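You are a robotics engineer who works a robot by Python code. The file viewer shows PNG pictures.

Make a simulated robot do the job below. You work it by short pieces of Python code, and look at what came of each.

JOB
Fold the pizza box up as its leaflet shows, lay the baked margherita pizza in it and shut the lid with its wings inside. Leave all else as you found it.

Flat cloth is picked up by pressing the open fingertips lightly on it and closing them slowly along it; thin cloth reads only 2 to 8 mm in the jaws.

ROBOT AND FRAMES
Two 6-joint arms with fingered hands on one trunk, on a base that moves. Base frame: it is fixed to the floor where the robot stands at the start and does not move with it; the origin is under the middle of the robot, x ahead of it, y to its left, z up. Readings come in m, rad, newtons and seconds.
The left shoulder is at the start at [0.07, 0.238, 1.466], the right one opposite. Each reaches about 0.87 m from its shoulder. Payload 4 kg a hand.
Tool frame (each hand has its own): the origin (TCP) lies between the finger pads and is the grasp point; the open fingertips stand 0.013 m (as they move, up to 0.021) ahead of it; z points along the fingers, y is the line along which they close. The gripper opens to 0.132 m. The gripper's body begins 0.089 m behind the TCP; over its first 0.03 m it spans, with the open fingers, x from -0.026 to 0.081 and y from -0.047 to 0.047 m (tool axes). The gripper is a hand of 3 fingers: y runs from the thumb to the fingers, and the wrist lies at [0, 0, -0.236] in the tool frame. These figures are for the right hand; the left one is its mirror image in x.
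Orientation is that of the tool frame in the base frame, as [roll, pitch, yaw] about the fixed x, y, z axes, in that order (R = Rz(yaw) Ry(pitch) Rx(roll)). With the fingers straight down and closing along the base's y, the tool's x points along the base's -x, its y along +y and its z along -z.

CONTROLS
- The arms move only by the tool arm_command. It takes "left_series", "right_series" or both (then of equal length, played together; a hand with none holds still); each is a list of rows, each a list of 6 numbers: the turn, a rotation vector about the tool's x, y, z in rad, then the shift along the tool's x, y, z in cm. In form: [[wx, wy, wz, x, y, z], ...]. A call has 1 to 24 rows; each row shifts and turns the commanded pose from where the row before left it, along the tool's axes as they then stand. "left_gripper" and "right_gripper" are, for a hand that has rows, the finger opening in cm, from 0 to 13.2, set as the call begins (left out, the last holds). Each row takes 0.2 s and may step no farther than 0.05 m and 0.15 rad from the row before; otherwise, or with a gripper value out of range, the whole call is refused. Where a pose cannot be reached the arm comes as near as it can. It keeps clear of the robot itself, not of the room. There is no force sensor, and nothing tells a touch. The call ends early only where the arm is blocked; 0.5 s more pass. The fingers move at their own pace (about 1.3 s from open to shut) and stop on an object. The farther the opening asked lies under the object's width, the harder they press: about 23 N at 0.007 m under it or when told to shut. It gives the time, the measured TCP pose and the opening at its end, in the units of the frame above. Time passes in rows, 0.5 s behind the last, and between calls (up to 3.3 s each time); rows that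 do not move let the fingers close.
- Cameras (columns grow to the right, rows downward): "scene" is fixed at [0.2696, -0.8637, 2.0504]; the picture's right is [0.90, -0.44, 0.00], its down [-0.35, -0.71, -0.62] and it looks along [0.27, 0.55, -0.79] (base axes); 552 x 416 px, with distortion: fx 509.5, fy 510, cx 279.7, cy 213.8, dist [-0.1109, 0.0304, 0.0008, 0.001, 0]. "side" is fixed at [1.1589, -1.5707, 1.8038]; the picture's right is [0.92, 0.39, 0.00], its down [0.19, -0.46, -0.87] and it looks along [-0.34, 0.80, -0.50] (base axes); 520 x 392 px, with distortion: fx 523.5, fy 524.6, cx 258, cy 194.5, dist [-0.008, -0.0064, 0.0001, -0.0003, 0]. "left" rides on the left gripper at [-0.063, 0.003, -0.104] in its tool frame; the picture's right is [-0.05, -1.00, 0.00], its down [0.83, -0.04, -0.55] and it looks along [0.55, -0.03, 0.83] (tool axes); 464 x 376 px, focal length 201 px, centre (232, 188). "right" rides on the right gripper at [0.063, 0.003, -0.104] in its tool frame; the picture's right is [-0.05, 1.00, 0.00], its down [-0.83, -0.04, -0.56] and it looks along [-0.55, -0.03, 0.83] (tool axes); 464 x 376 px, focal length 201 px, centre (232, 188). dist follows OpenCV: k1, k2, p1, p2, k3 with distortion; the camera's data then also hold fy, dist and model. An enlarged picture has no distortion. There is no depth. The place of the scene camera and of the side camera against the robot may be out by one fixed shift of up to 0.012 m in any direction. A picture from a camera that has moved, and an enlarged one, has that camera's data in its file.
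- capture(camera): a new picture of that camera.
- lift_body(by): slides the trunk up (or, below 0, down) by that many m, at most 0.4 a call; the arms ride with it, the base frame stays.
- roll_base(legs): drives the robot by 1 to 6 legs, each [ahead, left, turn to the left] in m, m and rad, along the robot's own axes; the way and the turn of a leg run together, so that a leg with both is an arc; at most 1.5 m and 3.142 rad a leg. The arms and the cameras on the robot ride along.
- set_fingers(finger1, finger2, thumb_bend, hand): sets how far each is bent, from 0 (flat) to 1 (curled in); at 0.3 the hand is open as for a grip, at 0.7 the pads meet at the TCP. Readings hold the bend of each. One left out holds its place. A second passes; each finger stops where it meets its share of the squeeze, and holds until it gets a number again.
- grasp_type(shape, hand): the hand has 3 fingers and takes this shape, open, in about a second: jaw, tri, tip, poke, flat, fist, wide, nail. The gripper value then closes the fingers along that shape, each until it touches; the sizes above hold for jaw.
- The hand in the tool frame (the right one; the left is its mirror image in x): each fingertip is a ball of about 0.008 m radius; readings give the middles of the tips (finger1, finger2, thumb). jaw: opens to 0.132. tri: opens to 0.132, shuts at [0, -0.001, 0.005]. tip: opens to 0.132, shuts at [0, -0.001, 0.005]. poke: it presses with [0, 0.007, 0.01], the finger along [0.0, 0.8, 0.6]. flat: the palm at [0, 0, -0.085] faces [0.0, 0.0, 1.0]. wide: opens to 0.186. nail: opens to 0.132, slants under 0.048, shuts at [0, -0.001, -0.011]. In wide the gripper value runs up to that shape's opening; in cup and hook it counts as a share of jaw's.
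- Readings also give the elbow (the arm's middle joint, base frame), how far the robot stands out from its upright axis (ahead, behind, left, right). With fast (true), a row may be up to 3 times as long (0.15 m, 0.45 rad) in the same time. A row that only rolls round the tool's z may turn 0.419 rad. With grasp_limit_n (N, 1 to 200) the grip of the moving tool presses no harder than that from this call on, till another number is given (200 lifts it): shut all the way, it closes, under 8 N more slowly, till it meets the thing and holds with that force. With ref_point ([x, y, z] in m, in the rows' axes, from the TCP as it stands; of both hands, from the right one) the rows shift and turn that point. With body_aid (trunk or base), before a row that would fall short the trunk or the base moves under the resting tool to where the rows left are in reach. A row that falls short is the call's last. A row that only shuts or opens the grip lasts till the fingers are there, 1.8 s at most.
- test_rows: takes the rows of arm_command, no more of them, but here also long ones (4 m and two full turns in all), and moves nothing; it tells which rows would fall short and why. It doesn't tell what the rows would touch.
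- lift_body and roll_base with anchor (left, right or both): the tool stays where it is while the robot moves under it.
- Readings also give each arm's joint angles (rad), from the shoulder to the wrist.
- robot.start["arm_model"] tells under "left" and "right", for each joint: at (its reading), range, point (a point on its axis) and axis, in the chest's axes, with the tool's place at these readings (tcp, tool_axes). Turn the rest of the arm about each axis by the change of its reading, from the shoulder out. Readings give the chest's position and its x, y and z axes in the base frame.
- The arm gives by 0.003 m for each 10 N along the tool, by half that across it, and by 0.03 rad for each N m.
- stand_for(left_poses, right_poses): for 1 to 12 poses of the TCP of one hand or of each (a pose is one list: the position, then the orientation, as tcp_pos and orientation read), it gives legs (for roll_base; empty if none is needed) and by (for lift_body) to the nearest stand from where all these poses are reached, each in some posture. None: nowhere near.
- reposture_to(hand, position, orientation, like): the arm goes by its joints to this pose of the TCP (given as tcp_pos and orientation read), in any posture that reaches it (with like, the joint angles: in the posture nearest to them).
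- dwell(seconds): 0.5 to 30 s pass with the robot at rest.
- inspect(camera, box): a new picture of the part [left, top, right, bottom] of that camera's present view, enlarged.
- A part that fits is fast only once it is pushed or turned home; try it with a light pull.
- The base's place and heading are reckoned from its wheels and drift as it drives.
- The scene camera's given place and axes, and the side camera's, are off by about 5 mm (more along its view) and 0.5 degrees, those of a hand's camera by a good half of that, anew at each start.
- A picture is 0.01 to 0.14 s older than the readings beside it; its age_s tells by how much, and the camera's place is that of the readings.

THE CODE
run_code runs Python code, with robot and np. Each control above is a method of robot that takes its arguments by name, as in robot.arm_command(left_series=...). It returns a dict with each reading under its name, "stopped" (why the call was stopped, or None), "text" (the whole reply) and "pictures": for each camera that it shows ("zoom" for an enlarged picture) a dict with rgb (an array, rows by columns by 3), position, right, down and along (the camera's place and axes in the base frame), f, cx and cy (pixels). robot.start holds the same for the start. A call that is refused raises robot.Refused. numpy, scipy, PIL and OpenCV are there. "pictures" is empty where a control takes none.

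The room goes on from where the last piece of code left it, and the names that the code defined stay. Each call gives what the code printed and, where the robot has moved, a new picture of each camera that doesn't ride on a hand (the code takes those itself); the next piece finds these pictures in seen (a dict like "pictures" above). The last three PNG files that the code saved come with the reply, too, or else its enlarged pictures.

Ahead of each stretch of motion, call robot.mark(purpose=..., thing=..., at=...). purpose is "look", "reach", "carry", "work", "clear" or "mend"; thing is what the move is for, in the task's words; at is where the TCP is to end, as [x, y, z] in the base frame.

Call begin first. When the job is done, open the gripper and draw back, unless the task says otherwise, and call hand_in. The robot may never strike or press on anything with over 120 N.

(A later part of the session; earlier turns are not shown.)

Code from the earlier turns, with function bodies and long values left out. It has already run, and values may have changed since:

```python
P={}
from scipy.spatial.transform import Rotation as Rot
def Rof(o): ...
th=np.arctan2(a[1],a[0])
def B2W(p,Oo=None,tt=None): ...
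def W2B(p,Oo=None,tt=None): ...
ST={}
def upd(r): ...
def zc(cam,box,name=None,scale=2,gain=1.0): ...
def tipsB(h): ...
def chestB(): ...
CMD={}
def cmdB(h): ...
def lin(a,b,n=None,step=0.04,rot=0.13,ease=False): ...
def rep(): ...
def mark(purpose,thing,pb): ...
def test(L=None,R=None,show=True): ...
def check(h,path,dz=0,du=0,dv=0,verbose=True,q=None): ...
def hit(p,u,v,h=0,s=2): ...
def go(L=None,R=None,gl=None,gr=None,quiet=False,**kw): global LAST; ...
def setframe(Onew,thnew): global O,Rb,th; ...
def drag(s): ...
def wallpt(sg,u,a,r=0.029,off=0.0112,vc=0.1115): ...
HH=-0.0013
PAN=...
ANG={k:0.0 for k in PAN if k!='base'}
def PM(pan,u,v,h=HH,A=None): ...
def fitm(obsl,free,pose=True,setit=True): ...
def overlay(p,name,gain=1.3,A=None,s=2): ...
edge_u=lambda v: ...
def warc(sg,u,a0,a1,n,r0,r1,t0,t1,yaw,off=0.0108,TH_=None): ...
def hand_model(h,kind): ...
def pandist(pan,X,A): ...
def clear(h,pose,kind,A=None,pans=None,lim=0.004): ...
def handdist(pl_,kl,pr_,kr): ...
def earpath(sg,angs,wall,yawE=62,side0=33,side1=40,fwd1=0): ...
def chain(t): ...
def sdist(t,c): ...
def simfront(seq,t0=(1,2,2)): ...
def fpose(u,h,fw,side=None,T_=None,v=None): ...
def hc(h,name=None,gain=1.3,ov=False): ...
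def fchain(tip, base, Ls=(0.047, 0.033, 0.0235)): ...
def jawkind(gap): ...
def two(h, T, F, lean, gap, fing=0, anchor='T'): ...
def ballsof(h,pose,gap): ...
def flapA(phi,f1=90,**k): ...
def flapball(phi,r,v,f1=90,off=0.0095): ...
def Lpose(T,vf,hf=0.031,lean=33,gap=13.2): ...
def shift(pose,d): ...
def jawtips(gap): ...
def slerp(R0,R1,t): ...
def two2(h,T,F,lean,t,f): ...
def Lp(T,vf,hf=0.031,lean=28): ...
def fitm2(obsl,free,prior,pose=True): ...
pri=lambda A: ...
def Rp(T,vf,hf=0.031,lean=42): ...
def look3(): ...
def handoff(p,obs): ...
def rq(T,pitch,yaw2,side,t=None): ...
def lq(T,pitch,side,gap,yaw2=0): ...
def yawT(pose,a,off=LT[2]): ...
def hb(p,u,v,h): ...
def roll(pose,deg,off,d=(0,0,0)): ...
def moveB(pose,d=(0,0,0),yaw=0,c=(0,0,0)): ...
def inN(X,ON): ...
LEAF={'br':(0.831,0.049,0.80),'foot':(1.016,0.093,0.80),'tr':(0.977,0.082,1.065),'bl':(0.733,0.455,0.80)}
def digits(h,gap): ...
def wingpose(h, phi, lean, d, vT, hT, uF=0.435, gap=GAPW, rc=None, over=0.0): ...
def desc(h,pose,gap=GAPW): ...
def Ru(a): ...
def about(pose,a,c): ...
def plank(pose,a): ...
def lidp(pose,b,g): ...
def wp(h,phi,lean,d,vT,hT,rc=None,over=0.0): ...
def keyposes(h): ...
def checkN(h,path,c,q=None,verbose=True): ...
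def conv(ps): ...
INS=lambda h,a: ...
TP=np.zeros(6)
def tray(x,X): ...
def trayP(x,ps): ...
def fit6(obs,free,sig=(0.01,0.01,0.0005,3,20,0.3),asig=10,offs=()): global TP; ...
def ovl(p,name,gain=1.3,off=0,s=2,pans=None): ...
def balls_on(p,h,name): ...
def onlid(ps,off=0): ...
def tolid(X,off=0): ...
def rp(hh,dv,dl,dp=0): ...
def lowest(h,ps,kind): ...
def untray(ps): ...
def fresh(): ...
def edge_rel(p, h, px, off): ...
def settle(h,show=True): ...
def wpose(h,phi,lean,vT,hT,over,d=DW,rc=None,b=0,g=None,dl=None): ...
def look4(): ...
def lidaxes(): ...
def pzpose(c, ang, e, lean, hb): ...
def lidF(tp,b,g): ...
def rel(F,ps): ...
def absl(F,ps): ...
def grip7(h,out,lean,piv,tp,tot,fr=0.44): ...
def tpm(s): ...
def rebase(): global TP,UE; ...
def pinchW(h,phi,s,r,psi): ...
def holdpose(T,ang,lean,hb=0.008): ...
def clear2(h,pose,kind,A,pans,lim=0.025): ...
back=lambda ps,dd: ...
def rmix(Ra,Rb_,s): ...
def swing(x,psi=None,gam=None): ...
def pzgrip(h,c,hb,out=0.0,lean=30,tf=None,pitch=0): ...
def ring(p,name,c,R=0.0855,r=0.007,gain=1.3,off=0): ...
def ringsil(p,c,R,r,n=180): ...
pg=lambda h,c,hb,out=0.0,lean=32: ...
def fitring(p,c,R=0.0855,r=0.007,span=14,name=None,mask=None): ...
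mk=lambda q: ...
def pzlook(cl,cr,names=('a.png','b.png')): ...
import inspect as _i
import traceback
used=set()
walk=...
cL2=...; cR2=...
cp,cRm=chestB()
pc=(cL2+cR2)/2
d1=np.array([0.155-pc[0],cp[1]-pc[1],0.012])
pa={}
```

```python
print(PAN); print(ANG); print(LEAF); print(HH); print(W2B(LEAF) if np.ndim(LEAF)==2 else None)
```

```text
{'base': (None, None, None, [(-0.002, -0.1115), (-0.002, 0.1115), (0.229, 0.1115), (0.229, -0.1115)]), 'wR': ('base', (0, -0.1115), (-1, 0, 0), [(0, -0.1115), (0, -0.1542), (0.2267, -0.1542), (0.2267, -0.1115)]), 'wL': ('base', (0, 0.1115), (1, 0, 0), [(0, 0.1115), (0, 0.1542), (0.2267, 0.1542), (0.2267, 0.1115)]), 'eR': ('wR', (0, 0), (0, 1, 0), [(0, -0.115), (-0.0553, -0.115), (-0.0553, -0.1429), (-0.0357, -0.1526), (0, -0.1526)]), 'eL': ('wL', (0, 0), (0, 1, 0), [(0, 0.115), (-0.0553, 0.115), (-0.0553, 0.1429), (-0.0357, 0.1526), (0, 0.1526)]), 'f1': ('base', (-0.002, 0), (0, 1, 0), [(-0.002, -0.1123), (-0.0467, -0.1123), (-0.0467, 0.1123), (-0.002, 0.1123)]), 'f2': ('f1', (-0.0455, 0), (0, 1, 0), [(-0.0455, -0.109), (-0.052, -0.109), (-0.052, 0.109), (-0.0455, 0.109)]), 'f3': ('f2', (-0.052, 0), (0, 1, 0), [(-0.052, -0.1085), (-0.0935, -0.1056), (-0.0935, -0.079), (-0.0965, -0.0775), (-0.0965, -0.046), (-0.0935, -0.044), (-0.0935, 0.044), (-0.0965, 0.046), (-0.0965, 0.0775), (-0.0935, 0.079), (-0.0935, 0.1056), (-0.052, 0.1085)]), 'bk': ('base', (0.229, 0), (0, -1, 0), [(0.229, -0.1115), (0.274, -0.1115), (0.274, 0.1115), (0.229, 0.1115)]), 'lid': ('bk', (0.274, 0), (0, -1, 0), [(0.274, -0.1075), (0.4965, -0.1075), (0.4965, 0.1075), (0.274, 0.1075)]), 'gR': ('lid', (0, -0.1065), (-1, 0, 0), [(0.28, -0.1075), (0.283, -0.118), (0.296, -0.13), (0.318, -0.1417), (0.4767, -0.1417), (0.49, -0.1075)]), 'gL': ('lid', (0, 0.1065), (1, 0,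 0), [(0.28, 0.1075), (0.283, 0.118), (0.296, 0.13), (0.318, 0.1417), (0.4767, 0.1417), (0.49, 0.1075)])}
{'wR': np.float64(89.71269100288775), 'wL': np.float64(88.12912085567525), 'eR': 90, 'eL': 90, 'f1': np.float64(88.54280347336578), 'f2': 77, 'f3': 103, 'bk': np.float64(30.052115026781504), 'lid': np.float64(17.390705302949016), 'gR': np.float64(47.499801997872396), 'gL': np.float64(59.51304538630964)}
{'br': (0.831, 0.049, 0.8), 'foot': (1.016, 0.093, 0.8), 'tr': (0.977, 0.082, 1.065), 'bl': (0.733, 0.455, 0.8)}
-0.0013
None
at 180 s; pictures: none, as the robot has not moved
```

```python
RZ0=np.c_[[0,1.,0],[1,0,0],[0,0,-1]]
def rdeg(ax,a_): return Rot.from_euler(ax,a_,degrees=True).as_matrix()
def hori(h,pit,lean,psi):
    m=1 if h=='right' else -1
    return rdeg('y',-pit)@rdeg('x',m*lean)@RZ0@rdeg('z',-m*psi)
G8=0.053
def AA(bk,lid,gL=None,gR=None):
    A_=dict(ANG); A_.update(bk=bk,lid=lid)
    if gL is not None: A_.update(gL=gL,gR=gL if gR is None else gR)
    return A_
def wball(h,A_,s,rc,gapn=0.0):
    sg=1 if h=='left' else -1
    return tray(TP,PM('gL' if sg>0 else 'gR',0.274+s,sg*(0.1065+rc),HH-0.0013-0.009-gapn,A_))
def lidgrip(h,A_,pit,lean=30,psi=28,s=0.18,rc=0.025,over=0.0,gap=None):
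    sg=1 if h=='left' else -1; R_=hori(h,pit,lean,psi); t_=digits(h,gap or G8)[0]
    return (wball(h,A_,s,rc)+[0,-sg*over,0]-R_@t_,R_)
def leafd(h,pose,kind):
    nm,C_,r_=hand_model(h,kind); X=B2W(pose[0]+C_@pose[1].T); br,bl,tr=[np.array(LEAF[k]) for k in('br','bl','tr')]
    n_=np.cross(bl-br,tr-br); n_/=np.linalg.norm(n_); n_*=-np.sign(n_[0]); d_=(X-br)@n_-r_; i=np.argmin(d_); return nm[i],round(float(d_[i]),3)
K8=jawkind(G8); print(digits('left',G8))
tot=np.linspace(0,1,9); cp,cRm=chestB()
for h in('left','right'):
    pa_=[]
    for t_ in tot:
        A_=AA(30+t_*59,17.4+t_*(81-17.4),100); ps=lidgrip(h,A_,45+(14-45)*t_); pa_.append(ps)
        if h=='left': print(round(A_['bk']+A_['lid']),np.round(wball(h,A_,0.18,0.025),3),np.round(ps[0],3),clear2(h,ps,K8,A_,['lid','gL','wL','bk'],0.03),leafd(h,ps,K8))
    for cu in(-0.40,-0.42,-0.44,-0.46):
        check(h,pa_,du=cu-cp[0],dv=0.01-cp[1]); qs=check(h,pa_[:1],du=cu-cp[0],dv=0.01-cp[1])
# pizza placing from these stands
for cu in(-0.42,-0.44,-0.46):
  for cv in(0.008,0.012,0.016):
    print('chest',cu,cv)
    for h in('left','right'):
        a0=shift(cmdB(h),np.array([0.117,0,0.081])-pc); check(h,lin(a0,shift(a0,[0,0,-0.06]),3)+[a0],du=cu-cp[0],dv=cv-cp[1])
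```

```text
(array([ 0.    , -0.0093,  0.0042]), array([-0.012 ,  0.0085,  0.0048]), array([ 0.    ,  0.5686, -0.8226]))
47 [0.37  0.112 0.172] [0.372 0.111 0.181] {'lid': ('f2.tip', 14.9), 'gL': ('f1.tip', -5.0)} ('f2.tip', 0.149)
63 [0.324 0.112 0.198] [0.326 0.111 0.208] {'lid': ('f2.tip', 8.4), 'gL': ('f1.2', -6.1)} ('f2.tip', 0.201)
78 [0.272 0.112 0.212] [0.275 0.111 0.222] {'lid': ('f2.tip', 3.2), 'gL': ('f1.2', -6.4)} ('f2.tip', 0.251)
93 [0.22  0.112 0.212] [0.223 0.111 0.222] {'lid': ('f2.tip', -0.2), 'gL': ('f1.2', -5.3)} ('f2.tip', 0.296)
109 [0.169 0.112 0.2  ] [0.173 0.111 0.209] {'lid': ('f2.2', -1.6), 'gL': ('f1.2', -7.0)} ('f2.tip', 0.333)
124 [0.124 0.112 0.174] [0.129 0.111 0.183] {'lid': ('f1.2', -11.2), 'gL': ('f1.2', -5.4)} ('f2.tip', 0.359)
139 [0.087 0.112 0.139] [0.093 0.111 0.148] {'lid': ('f1.2', -8.4), 'gL': ('f1.2', -2.1)} ('f2.tip', 0.372)
155 [0.062 0.112 0.096] [0.068 0.111 0.104] {'lid': ('f1.2', -8.0), 'gL': ('f1.2', -1.5)} ('f2.tip', 0.372)
170 [0.048 0.112 0.049] [0.054 0.111 0.057] {'lid': ('f1.2', -7.1), 'gL': ('f1.2', -1.6), 'wL': ('th.tip', -3.2)} ('f2.tip', 0.36)
left 9 err 0.0000 margin 0.17 chest 0.106 elbow 1.09 q [ 0.01 -0.06  0.    1.98  0.47 -1.72 -0.4 ]
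left 1 err 0.0000 margin 0.39 chest 0.272 elbow 1.09 q [ 0.77 -0.02  0.    1.09  0.55 -1.13 -0.73]
left 9 err 0.0000 margin 0.19 chest 0.114 elbow 0.93 q [ 0.07 -0.05  0.    1.91  0.47 -1.71 -0.4 ]
left 1 err 0.0000 margin 0.39 chest 0.295 elbow 0.93 q [ 0.86 -0.01  0.    0.93  0.57 -1.07 -0.77]
left 9 err 0.0000 margin 0.21 chest 0.121 elbow 0.74 q [ 0.13 -0.04  0.    1.84  0.48 -1.7  -0.41]
left 1 err 0.0000 margin 0.39 chest 0.319 elbow 0.74 q [ 0.96 -0.01  0.    0.74  0.6  -1.   -0.83]
left 9 err 0.0000 margin 0.23 chest 0.127 elbow 0.44 q [ 0.19 -0.04  0.    1.76  0.48 -1.68 -0.41]
left 1 err 0.0000 margin 0.39 chest 0.353 elbow 0.44 q [ 1.12 -0.01  0.    0.44  0.67 -0.88 -0.93]
right 9 err 0.0000 margin 0.17 chest 0.142 elbow 1.02 q [ 0.04 -0.02  0.    1.95  0.51 -1.73 -0.43]
right 1 err 0.0000 margin 0.38 chest 0.278 elbow 1.02 q [ 0.81 -0.02  0.    1.02  0.58 -1.12 -0.78]
right 9 err 0.0000 margin 0.19 chest 0.143 elbow 0.85 q [ 0.1  -0.02  0.    1.88  0.51 -1.72 -0.43]
right 1 err 0.0000 margin 0.38 chest 0.302 elbow 0.85 q [ 0.9  -0.02  0.    0.85  0.61 -1.06 -0.83]
right 9 err 0.0000 margin 0.21 chest 0.144 elbow 0.62 q [ 0.16 -0.02  0.    1.8   0.51 -1.71 -0.44]
right 1 err 0.0000 margin 0.38 chest 0.326 elbow 0.62 q [ 1.02 -0.02  0.    0.62  0.65 -0.97 -0.9 ]
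right 9 err 0.1331 margin 0.00 chest 0.360 elbow 0.03 q [ 1.11  0.03  0.    0.03  0.66 -1.49 -0.91]
right 1 err 0.0034 margin 0.15 chest 0.360 elbow 0.19 q [ 1.24 -0.02  0.    0.19  0.76 -0.8  -1.08]
chest -0.42 0.008
left 4 err 0.0000 margin 0.18 chest 0.049 elbow 1.32 q [ 0.44 -0.14  0.    1.46  0.44 -1.82  0.13]
right 4 err 0.0000 margin 0.18 chest 0.023 elbow 1.27 q [ 0.46 -0.18  0.    1.42  0.41 -1.83  0.1 ]
chest -0.42 0.012
left 4 err 0.0000 margin 0.19 chest 0.039 elbow 1.31 q [ 0.44 -0.15  0.    1.46  0.43 -1.82  0.13]
right 4 err 0.0000 margin 0.18 chest 0.033 elbow 1.27 q [ 0.46 -0.17  0.    1.42  0.42 -1.83  0.1 ]
chest -0.42 0.016
left 4 err 0.0000 margin 0.19 chest 0.029 elbow 1.31 q [ 0.44 -0.16  0.    1.46  0.42 -1.82  0.13]
right 4 err 0.0000 margin 0.18 chest 0.042 elbow 1.27 q [ 0.46 -0.16  0.    1.42  0.43 -1.83  0.1 ]
chest -0.44 0.008
left 4 err 0.0000 margin 0.22 chest 0.078 elbow 1.21 q [ 0.5  -0.13  0.    1.36  0.45 -1.79  0.12]
right 4 err 0.0000 margin 0.22 chest 0.054 elbow 1.16 q [ 0.53 -0.17  0.    1.31  0.43 -1.79  0.09]
chest -0.44 0.012
left 4 err 0.0000 margin 0.22 chest 0.069 elbow 1.21 q [ 0.5  -0.14  0.    1.36  0.44 -1.79  0.12]
right 4 err 0.0000 margin 0.22 chest 0.063 elbow 1.16 q [ 0.53 -0.16  0.    1.32  0.44 -1.79  0.09]
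chest -0.44 0.016
left 4 err 0.0000 margin 0.22 chest 0.060 elbow 1.20 q [ 0.5  -0.15  0.    1.36  0.43 -1.78  0.12]
right 4 err 0.0000 margin 0.21 chest 0.072 elbow 1.16 q [ 0.53 -0.15  0.    1.32  0.44 -1.79  0.09]
chest -0.46 0.008
left 4 err 0.0000 margin 0.26 chest 0.109 elbow 1.09 q [ 0.57 -0.12  0.    1.25  0.46 -1.75  0.11]
right 4 err 0.0000 margin 0.25 chest 0.086 elbow 1.03 q [ 0.6  -0.15  0.    1.2   0.44 -1.75  0.08]
chest -0.46 0.012
left 4 err 0.0000 margin 0.26 chest 0.101 elbow 1.09 q [ 0.57 -0.13  0.    1.25  0.45 -1.75  0.11]
right 4 err 0.0000 margin 0.26 chest 0.094 elbow 1.03 q [ 0.6  -0.15  0.    1.2   0.45 -1.75  0.08]
chest -0.46 0.016
left 4 err 0.0000 margin 0.26 chest 0.093 elbow 1.08 q [ 0.57 -0.14  0.    1.25  0.44 -1.74  0.11]
right 4 err 0.0000 margin 0.26 chest 0.103 elbow 1.04 q [ 0.6  -0.14  0.    1.21  0.45 -1.75  0.07]
at 180 s; pictures: none, as the robot has not moved
```

```python
cp,cRm=chestB(); goalc=np.array([-0.42,0.012,cp[2]]); dbase=goalc-cp
d1=np.array([0.117,0,pc[2]+0.018])-dbase-pc; print('arm',d1,'base',dbase)
pa={}
for h in('left','right'):
    a0=cmdB(h); s_=np.array([0.1,0.32,0.62,0.88,1.0]); sv=np.array([0.04,0.22,0.55,0.86,1.0]); sh=np.array([0.3,0.62,0.88,1,1])
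    pa[h]=[shift(a0,d1*[x1,x2,x3]) for x1,x2,x3 in zip(s_,sv,sh)]
t=test(pa['left']+lin(pa['left'][-1],shift(pa['left'][-1],[0,0.005,-0.064]),4),pa['right']+lin(pa['right'][-1],shift(pa['right'][-1],[0,0.005,-0.064]),4))
t=test(pa['left']+lin(pa['left'][-1],shift(pa['left'][-1],[0,-0.005,-0.064]),4),pa['right']+lin(pa['right'][-1],shift(pa['right'][-1],[0,-0.005,-0.064]),4))
an=np.linspace(0,2*np.pi,60); X0=np.r_[tipsB('left'),tipsB('right'),pc+0.0855*np.c_[np.cos(an),np.sin(an),0*an]]
for f_ in np.linspace(0,1,11):
    X_=X0+d1+dbase*f_; print(round(f_,1),{k:round(float((pandist(k,X_,ANG)-0.0085).min())*1000) for k in('gL','lid','bk','wL','gR')})
leg=cRm.T@dbase; print(leg)
```

```text
arm [-0.0477 -0.0481  0.018 ] base [-0.0601 -0.2227  0.    ]
every row is in reach
every row is in reach
0.0 {'gL': 39, 'lid': 64, 'bk': 66, 'wL': 42, 'gR': 255}
0.1 {'gL': 25, 'lid': 52, 'bk': 53, 'wL': 35, 'gR': 236}
0.2 {'gL': 12, 'lid': 45, 'bk': 47, 'wL': 24, 'gR': 218}
0.3 {'gL': 15, 'lid': 44, 'bk': 49, 'wL': 23, 'gR': 200}
0.4 {'gL': 30, 'lid': 48, 'bk': 52, 'wL': 36, 'gR': 183}
0.5 {'gL': 35, 'lid': 53, 'bk': 55, 'wL': 36, 'gR': 166}
0.6 {'gL': 31, 'lid': 57, 'bk': 58, 'wL': 36, 'gR': 147}
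0.7 {'gL': 36, 'lid': 61, 'bk': 61, 'wL': 22, 'gR': 130}
0.8 {'gL': 50, 'lid': 66, 'bk': 64, 'wL': 22, 'gR': 115}
0.9 {'gL': 69, 'lid': 70, 'bk': 67, 'wL': 34, 'gR': 103}
1.0 {'gL': 89, 'lid': 75, 'bk': 70, 'wL': 43, 'gR': 92}
[-0.0555 -0.2239 -0.0003]
at 180 s; pictures: scene, side
```

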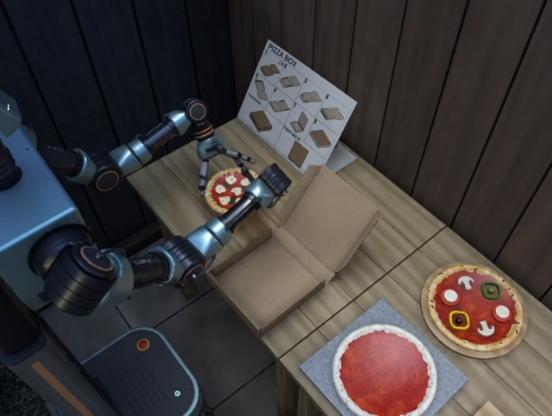

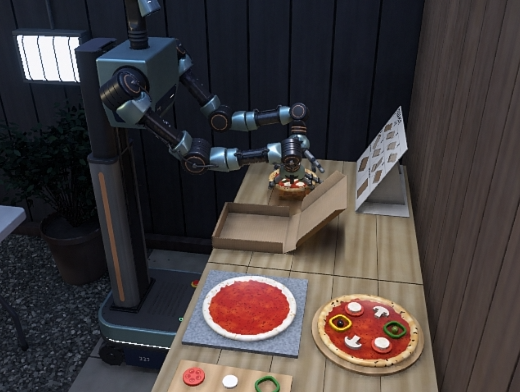

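```python
mark('carry','baked margherita pizza',[0.117,0.0,0.016])
r_=go(L=pa['left'],R=pa['right'])
cL2,cR2=pzlook(cL2+d1,cR2+d1); pc=(cL2+cR2)/2; print(pc)
```

```text
left tcp [0.1807 0.2804 0.0787] err mm [-0.2  1.8  0.1] rot [ 0.009  0.    -0.004] gap 0.1716 q [0.436, -0.154, 0.0, 1.491, 0.426, -1.852, 0.14]
   tips [[0.2831, 0.2705, 0.0999], [0.248, 0.2832, 0.071], [0.0998, 0.2854, 0.0746]] tool [[-0.0113, 0.1036, -0.0126], [0.0118, 0.0665, 0.0053], [-0.0001, -0.0812, 0.0007]]
right tcp [0.1794 0.1718 0.0787] err mm [-1.  -7.3 -0.9] rot [-0.003  0.002  0.002] gap 0.1735 q [0.457, -0.162, 0.0, 1.449, 0.428, -1.852, 0.103]
   tips [[0.2837, 0.1816, 0.1014], [0.2506, 0.1677, 0.0714], [0.0964, 0.1666, 0.0755]] tool [[0.0121, 0.1056, -0.0141], [-0.0129, 0.0704, 0.004], [0.0003, -0.0832, -0.0001]]
chest [-0.3603  0.2344  0.4741] t 182.2
ring [0.1774 0.221  0.0869] 60 rms 1.25
left [[69.6, 58.9, -15.9], [-78.6, 61.4, -11.8]] [0.0912 0.0997] [0.0, 0.34, 0.17]
ring [0.1762 0.2258 0.0877] 64 rms 0.9
right [[75.7, -57.3, -16.4], [-78.5, -59.0, -12.0]] [0.0949 0.0982] [0.0, 0.33, 0.17]
[0.1768 0.2234 0.0873]
at 182 s; pictures: scene, side, a.png, b.png
```

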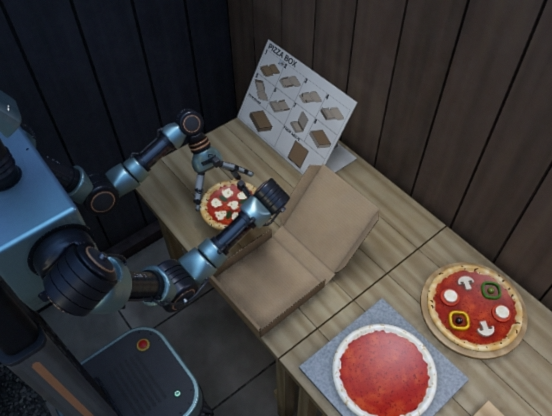

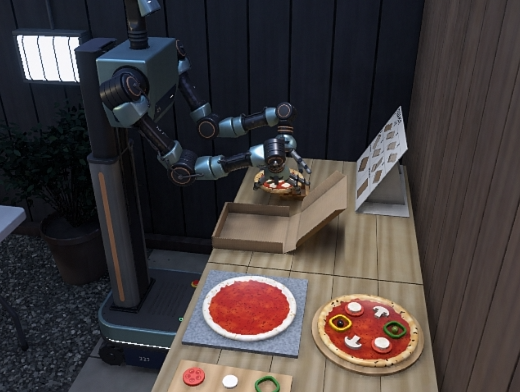

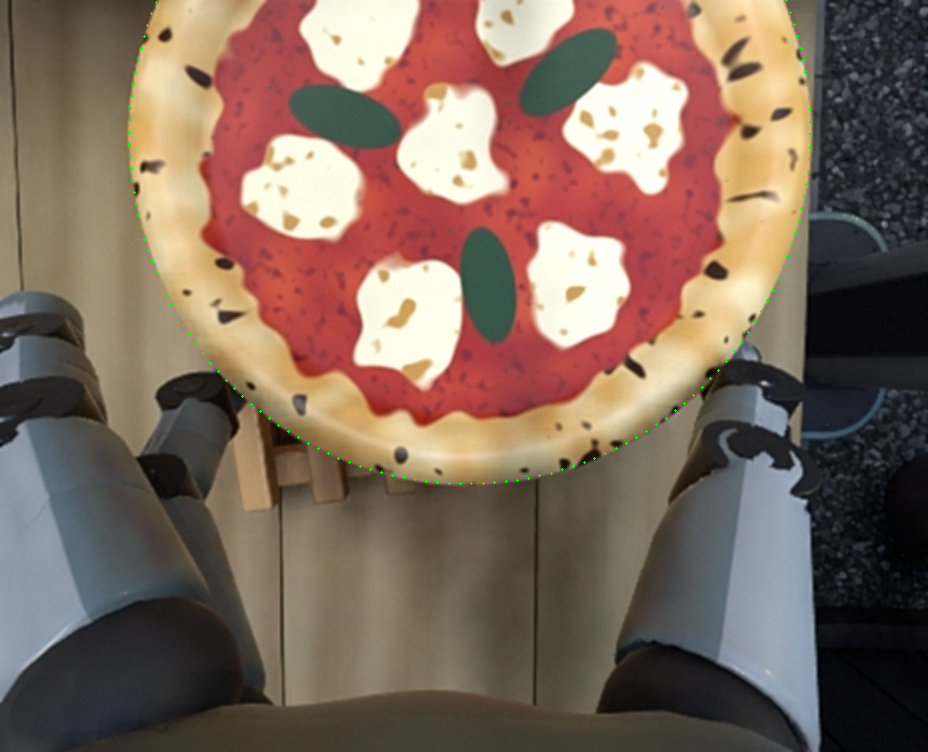

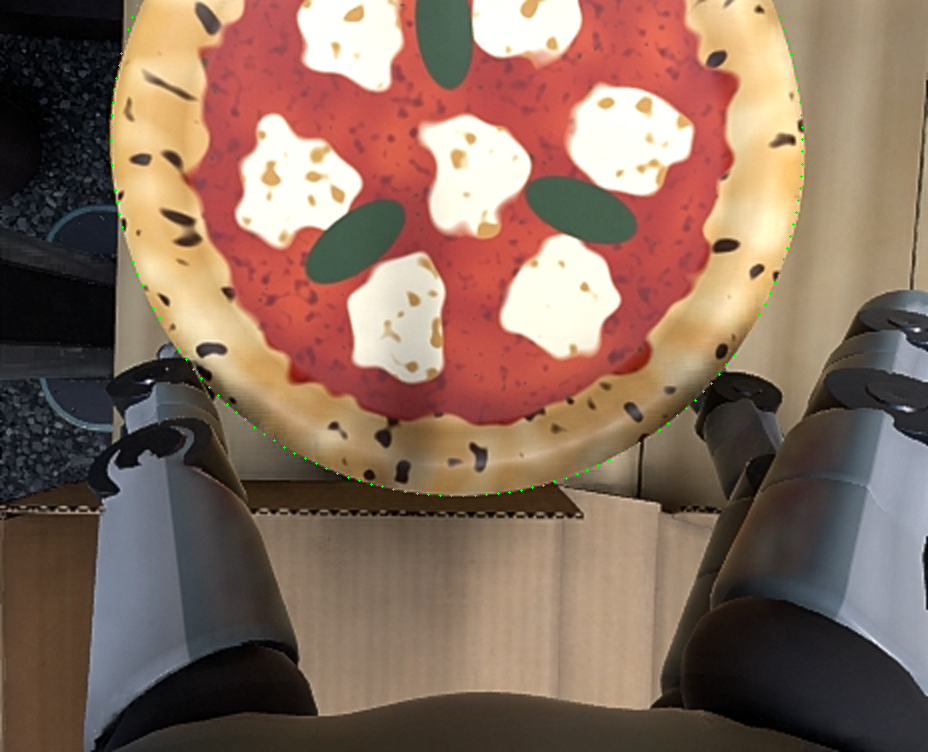

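```python
cp,cRm=chestB(); dbase=np.array([0.117-pc[0],0-pc[1],0]); leg=cRm.T@dbase; print(leg)
def chestRep(): return np.array(ST['chest position']),np.array(ST['chest axes']).T
c0=chestRep(); old={h:(c0[1].T@(CMD[h][0]-c0[0]),c0[1].T@CMD[h][1]) for h in('left','right')}
oldm={h:(c0[1].T@(np.array(ST[h+'_tcp_pos'])-c0[0]),c0[1].T@Rof(ST[h+'_orientation'])) for h in('left','right')}
r_=upd(robot.roll_base(legs=[[float(leg[0]),float(leg[1]),0.0]])); print(r_['stopped'],r_['robot x, y, heading'])
c1=chestRep()
for h in('left','right'):
    CMD[h]=(c1[0]+c1[1]@old[h][0],c1[1]@old[h][1]); print(h,'moved vs chest mm',np.round((c1[1].T@(np.array(ST[h+'_tcp_pos'])-c1[0])-oldm[h][0])*1000,1))
rep()
cL2,cR2=pzlook(cL2+dbase,cR2+dbase); pc=(cL2+cR2)/2; print(pc)
P['d']=zc('side',[190,150,360,280],None,2,1.5); ovl(P['d'],'c.png',1.4)
```

```text
[-0.0552 -0.2246 -0.0002]
None [0.0154, -0.3364, 0.224]
left moved vs chest mm [-0.7  1.5 -0.5]
right moved vs chest mm [-2.4 -0.7 -1.8]
left tcp [0.1211 0.0542 0.0794] err mm [-1.9  0.  -0. ] rot [ 0.007  0.002 -0.002] gap 0.1717 q [0.435, -0.152, 0.0, 1.492, 0.428, -1.852, 0.14]
   tips [[0.2234, 0.0441, 0.1005], [0.1901, 0.0573, 0.0726], [0.0401, 0.0594, 0.0754]] tool [[-0.0113, 0.1036, -0.0126], [0.0118, 0.0683, 0.0043], [-0.0001, -0.0812, 0.0007]]
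right tcp [ 0.1199 -0.0527  0.0777] err mm [-2.1 -7.4 -2.6] rot [-0.003  0.002  0.004] gap 0.1735 q [0.457, -0.162, 0.0, 1.449, 0.428, -1.854, 0.103]
   tips [[0.2243, -0.0432, 0.1005], [0.1911, -0.057, 0.0705], [0.0369, -0.0579, 0.0745]] tool [[0.0121, 0.1056, -0.0141], [-0.0129, 0.0704, 0.004], [0.0003, -0.0832, -0.0001]]
chest [-0.4186  0.0116  0.4747] t 184.3
ring [ 0.1182 -0.0035  0.0866] 60 rms 1.12
left [[71.5, 58.9, -14.7], [-78.5, 61.2, -11.7]] [0.0926 0.0995] [0.0, 0.34, 0.17]
ring [0.1173 0.0023 0.0869] 67 rms 0.82
right [[75.3, -57.8, -16.4], [-78.9, -58.8, -12.4]] [0.0949 0.0984] [0.0, 0.33, 0.17]
[ 0.1177 -0.0006  0.0867]
at 184 s; pictures: scene, side, a.png, b.png, c.png
```

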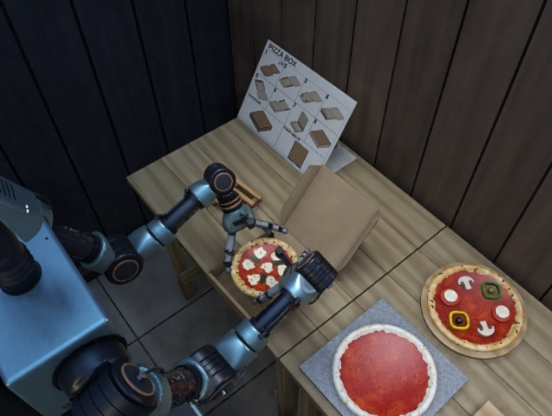

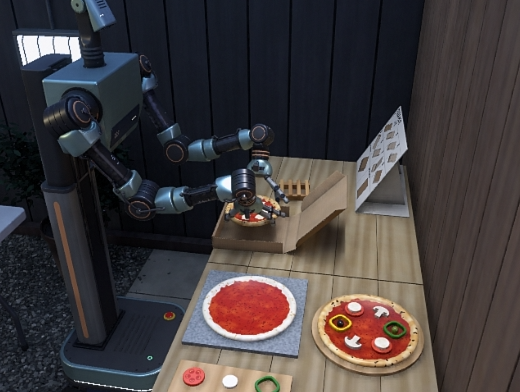

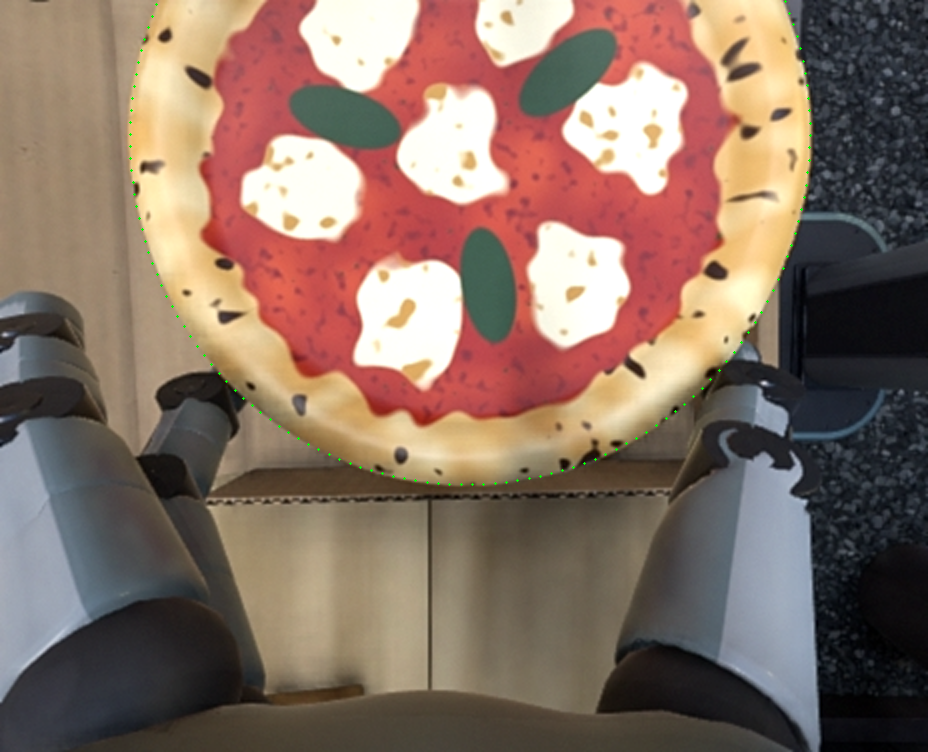

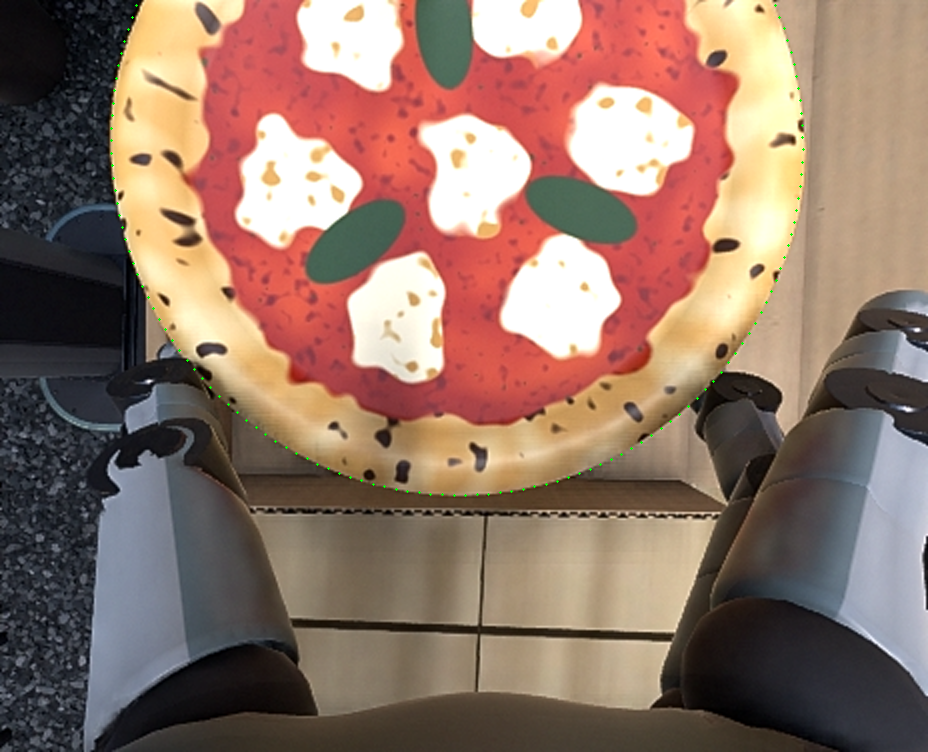

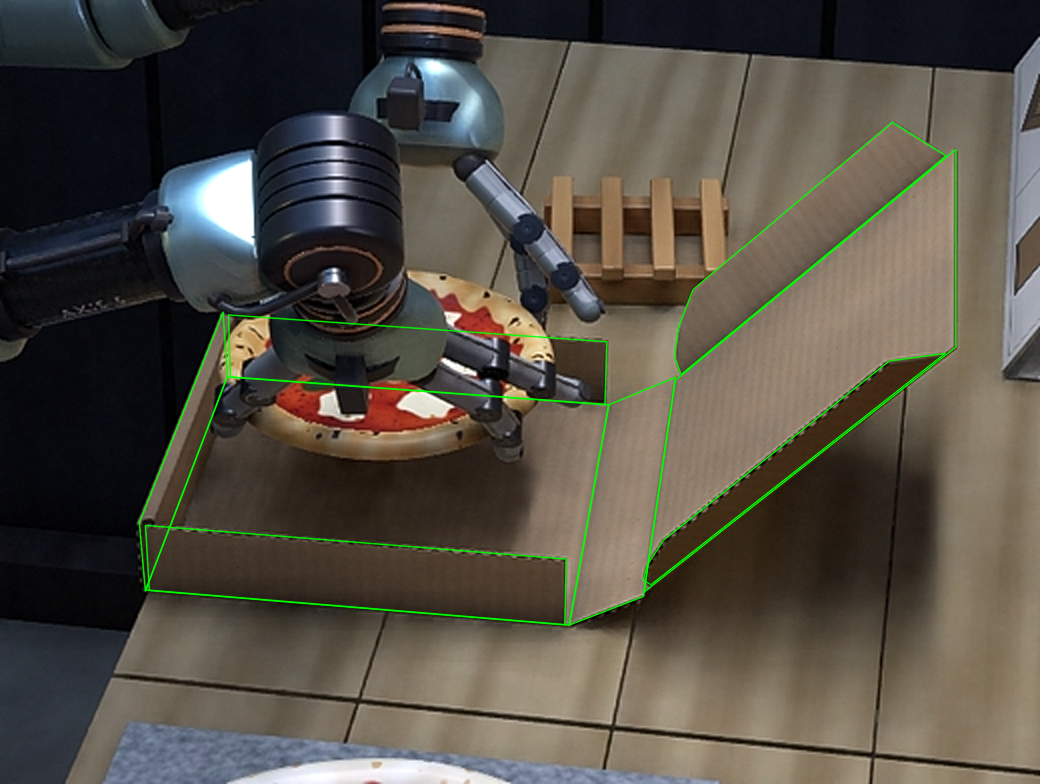

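```python
ovl(P['l'],'a.png',1.3,pans=['base','wL','wR','bk']); ovl(P['r'],'b.png',1.3,pans=['base','wL','wR','bk'])
P['s']=zc('scene',[200,200,340,330],None,2,1.2)
im_=P['s']; ring(im_,'c.png',pc,0.0855,0.007)
for h,p_,qs_ in(('left',P['l'],[(300,499),(640,493)]),('right',P['r'],[(280,511),(690,515)])):
    print(h,[hit(p_,*q,h=0.0414) for q in qs_])
print(PM('wL',0.1,0.1542),PM('wR',0.1,-0.1542))
```

```text
left [array([0.1883, 0.108 , 0.0414]), array([0.0518, 0.1079, 0.0414])]
right [array([ 0.049 , -0.1131,  0.0414]), array([ 0.2115, -0.1119,  0.0414])]
[0.1    0.1129 0.0414] [ 0.1    -0.1117  0.0414]
at 184 s; pictures: a.png, b.png, c.png
```

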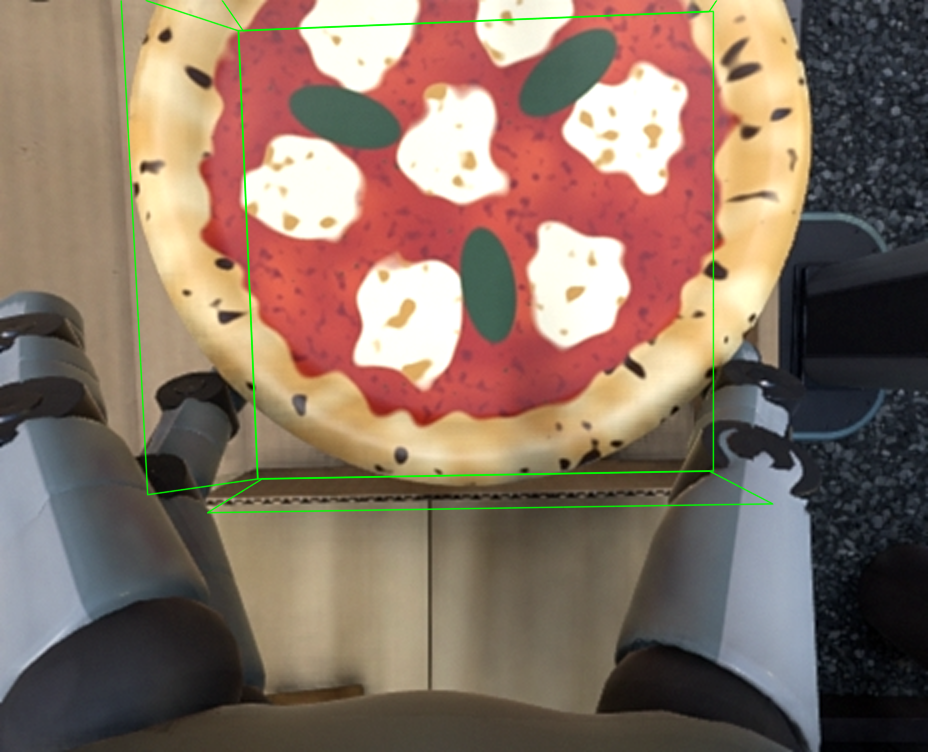

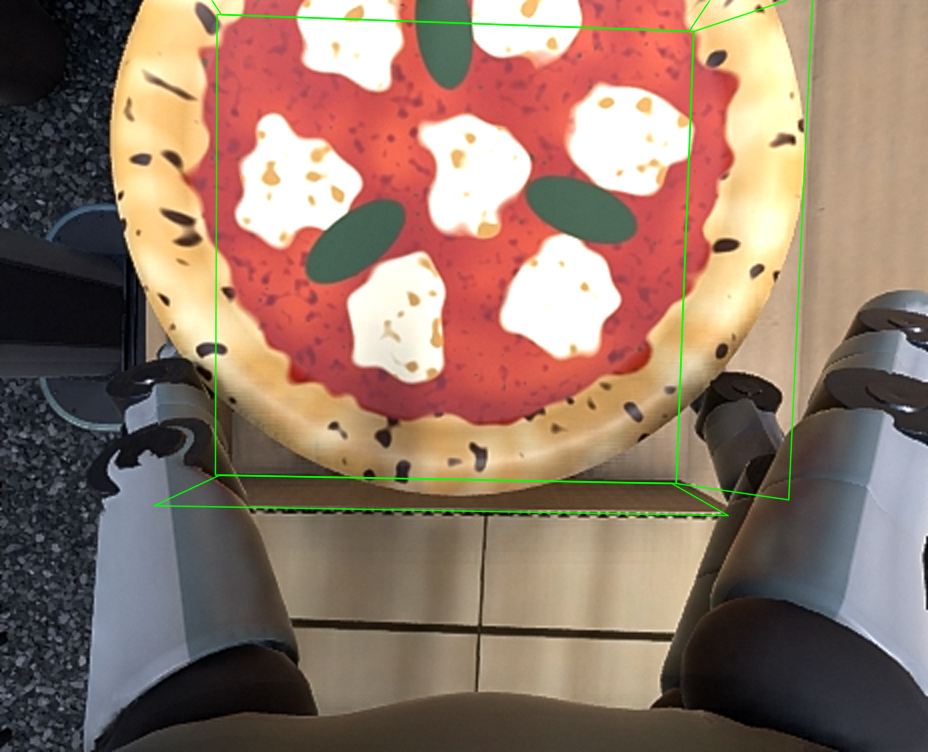

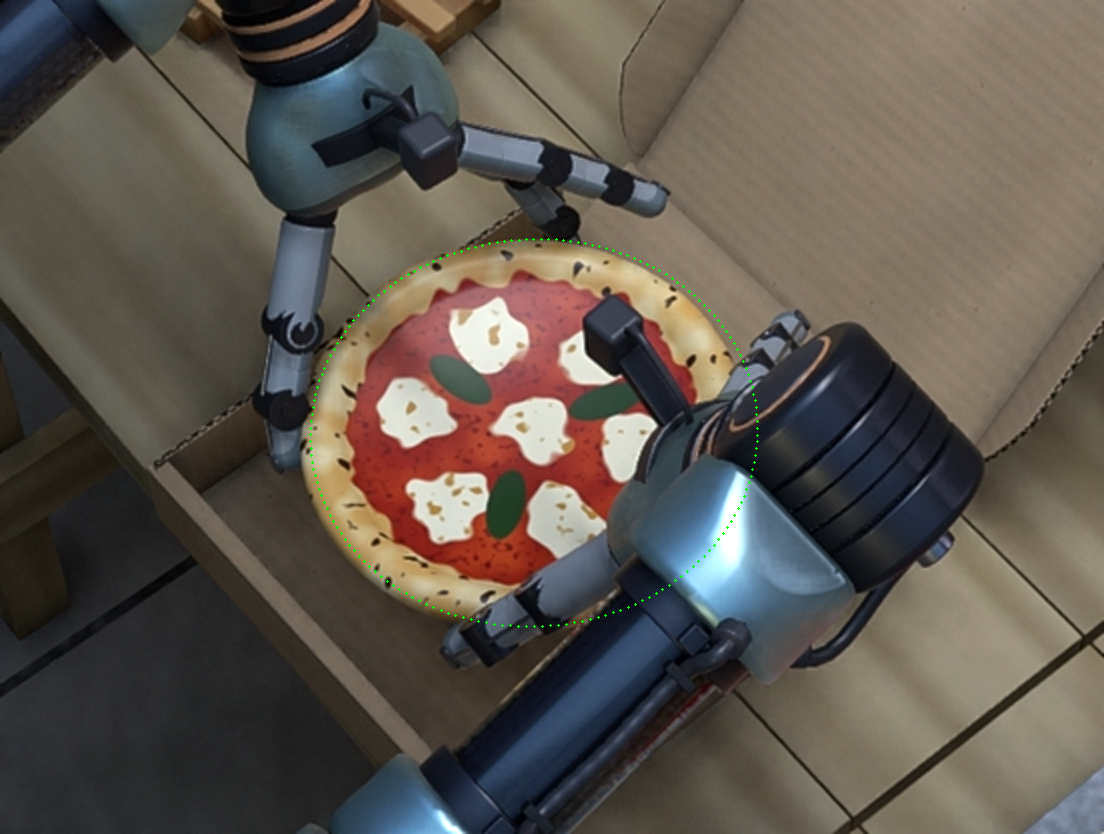

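```python
mark('carry','baked margherita pizza',[0.120,0.0,0.016])
hb=np.mean([tipsB(h)[1,2] for h in('left','right')]); print(hb, tipsB('left'), tipsB('right'))
d2=np.array([0.003,-0.002,0.0092-hb]); pa={}
for h in('left','right'):
    a0=cmdB(h); pa[h]=[shift(a0,d2*[x1,x1,x3]) for x1,x3 in zip([0.3,0.7,1,1,1,1],[0.12,0.38,0.66,0.86,0.96,1.0])]
r_=go(L=pa['left'],R=pa['right'])
cL2,cR2=pzlook(cL2+d2,cR2+d2); pc=(cL2+cR2)/2; print(pc, tipsB('left'), tipsB('right'))
P['s']=zc('scene',[200,210,340,340],'c.png',2,1.3)
```

```text
0.07117083314681164 [[0.223  0.0421 0.0998]
 [0.1897 0.0553 0.0719]
 [0.0397 0.0576 0.0749]] [[ 0.2257 -0.0418  0.1005]
 [ 0.1925 -0.0555  0.0705]
 [ 0.0384 -0.0565  0.0745]]
left tcp [0.1257 0.0519 0.0178] err mm [-0.3 -0.3  0.3] rot [ 0.007 -0.001 -0.003] gap 0.1717 q [0.412, -0.14, 0.0, 1.33, 0.424, -1.684, 0.056]
   tips [[0.2279, 0.0417, 0.0392], [0.1947, 0.055, 0.0111], [0.0447, 0.0571, 0.0136]] tool [[-0.0113, 0.1036, -0.0126], [0.0118, 0.0683, 0.0043], [-0.0001, -0.0812, 0.0007]]
right tcp [ 0.1254 -0.0543  0.0169] err mm [ 0.4 -7.  -1.5] rot [-0.002  0.001  0.005] gap 0.1735 q [0.438, -0.14, 0.0, 1.286, 0.433, -1.689, 0.017]
   tips [[0.2297, -0.0447, 0.0398], [0.1966, -0.0586, 0.0098], [0.0424, -0.0595, 0.0136]] tool [[0.0121, 0.1056, -0.0141], [-0.0129, 0.0704, 0.004], [0.0003, -0.0832, -0.0001]]
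chest [-0.4187  0.0121  0.4749] t 185.9
ring [ 0.1219 -0.0032  0.0256] 64 rms 1.23
left [[71.3, 58.8, -14.9], [-78.7, 61.3, -11.9]] [0.0924 0.0997] [0.0, 0.34, 0.17]
ring [ 0.1214 -0.0008  0.026 ] 68 rms 0.76
right [[75.2, -57.7, -16.0], [-79.0, -58.9, -12.1]] [0.0948 0.0985] [0.0, 0.33, 0.17]
[ 0.1216 -0.002   0.0258] [[0.2265 0.0423 0.0387]
 [0.1932 0.0556 0.0108]
 [0.0432 0.0581 0.0138]] [[ 0.2297 -0.0446  0.0401]
 [ 0.1966 -0.0585  0.01  ]
 [ 0.0424 -0.0596  0.0139]]
at 186 s; pictures: scene, side, a.png, b.png, c.png
```

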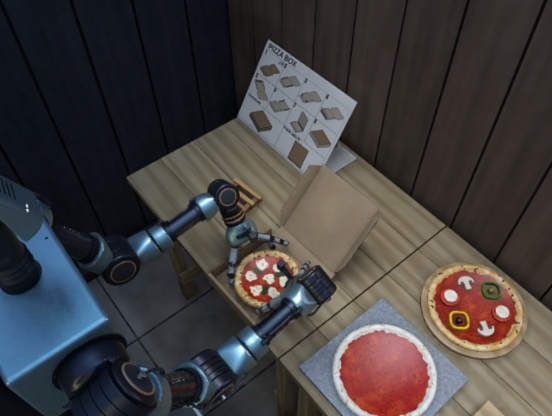

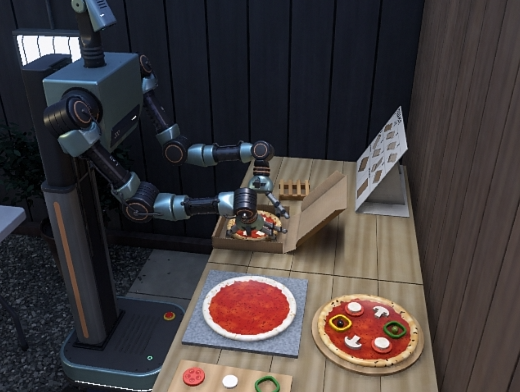

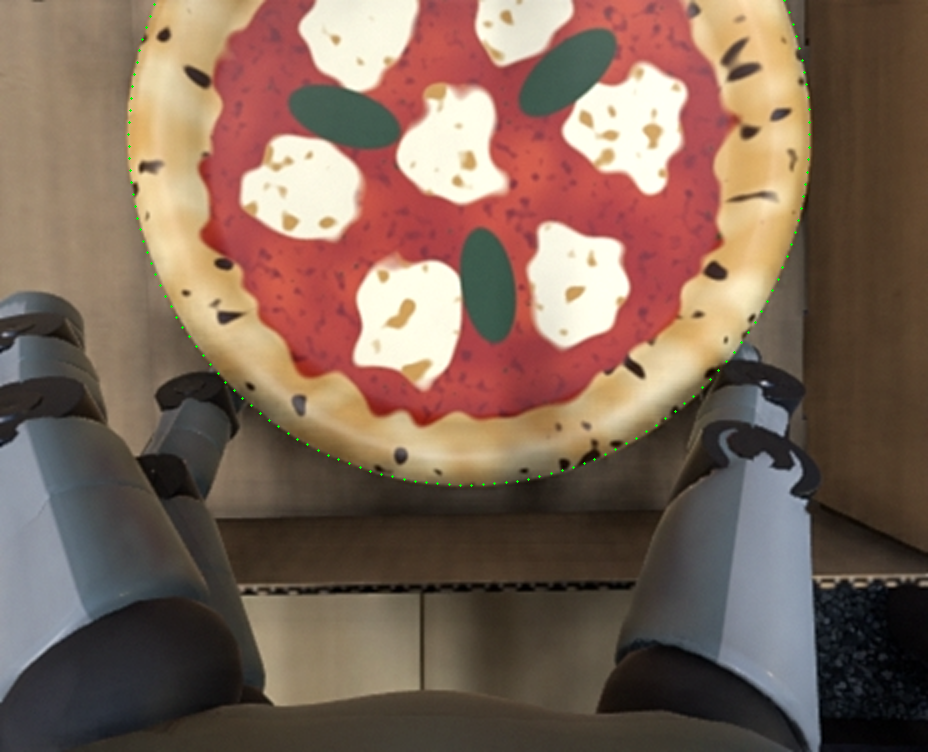

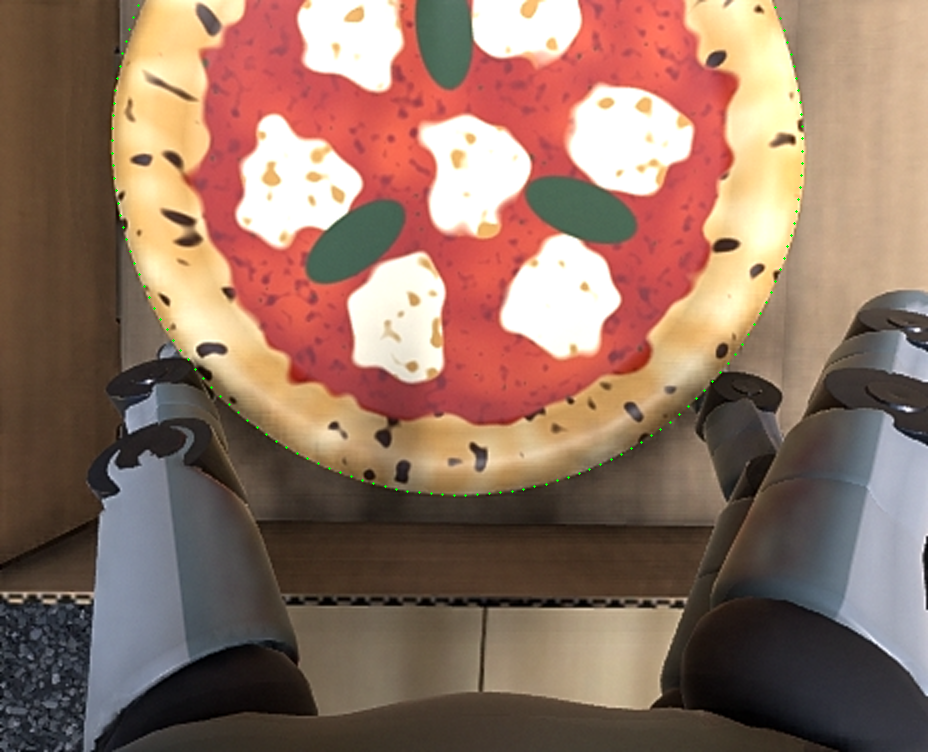

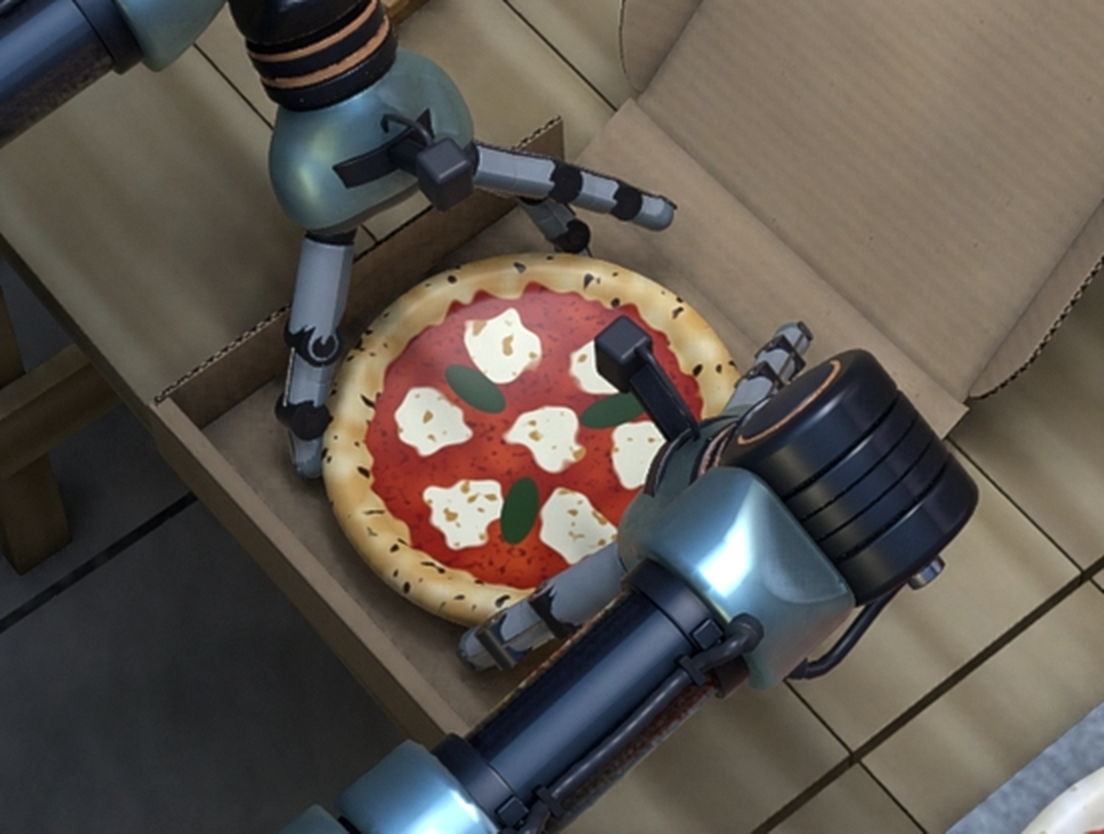

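```python
mark('carry','baked margherita pizza',[0.123,0.0,0.016])
for h in('right','left'):
    r_=upd(robot.set_fingers(finger2=0.31,thumb_bend=0.15,hand=h)); print(h,r_[h+'_bend'],r_[h+'_fingertips'])
pa={}
for h,sg in(('left',1),('right',-1)):
    a0=cmdB(h); pa[h]=[shift(a0,[0,sg*x1,0]) for x1 in(0.003,0.006,0.009,0.012,0.014)]
r_=go(L=pa['left'],R=pa['right'])
cL2,cR2=pzlook(cL2-[0,0,0.016],cR2-[0,0,0.016]); pc=(cL2+cR2)/2; print(pc)
P['s']=zc('scene',[200,210,340,340],'c.png',2,1.3)
```

```text
right [0.0, 0.29, 0.17] [[0.0121, 0.1056, -0.0141], [-0.0123, 0.0757, 0.0031], [0.0002, -0.0851, -0.0027]]
left [0.0, 0.3, 0.17] [[-0.0113, 0.1036, -0.0126], [0.0115, 0.0749, 0.0039], [-0.0007, -0.0838, -0.0016]]
left tcp [0.1244 0.0636 0.0191] err mm [-1.6 -2.6  1.6] rot [ 0.004 -0.002  0.003] gap 0.1755 q [0.407, -0.113, 0.0, 1.342, 0.452, -1.688, 0.056]
   tips [[0.2267, 0.0541, 0.0407], [0.197, 0.0664, 0.0119], [0.0391, 0.0701, 0.0174]] tool [[-0.0113, 0.1036, -0.0126], [0.0119, 0.0719, 0.0052], [-0.0003, -0.0855, -0.0026]]
right tcp [ 0.1232 -0.0638  0.0192] err mm [-1.8 -2.5  0.8] rot [0.002 0.002 0.001] gap 0.1789 q [0.436, -0.113, 0.0, 1.292, 0.463, -1.696, 0.016]
   tips [[0.227, -0.055, 0.0427], [0.1964, -0.0671, 0.0112], [0.036, -0.0707, 0.0189]] tool [[0.0122, 0.105, -0.0149], [-0.0125, 0.0724, 0.0052], [0.0005, -0.0874, -0.0037]]
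chest [-0.4189  0.0121  0.4749] t 190.0
ring [ 0.1182 -0.0025  0.0068] 77 rms 0.78
left [[79.1, 67.8, 2.1], [-78.8, 72.2, 8.0]] [0.1042 0.1069] [0.0, 0.31, 0.16]
ring [0.1167 0.0014 0.0079] 78 rms 1.06
right [[81.1, -68.3, 1.4], [-79.3, -72.3, 9.1]] [0.106  0.1073] [0.0, 0.31, 0.17]
[ 0.1175 -0.0006  0.0074]
at 190 s; pictures: scene, side, a.png, b.png, c.png
```

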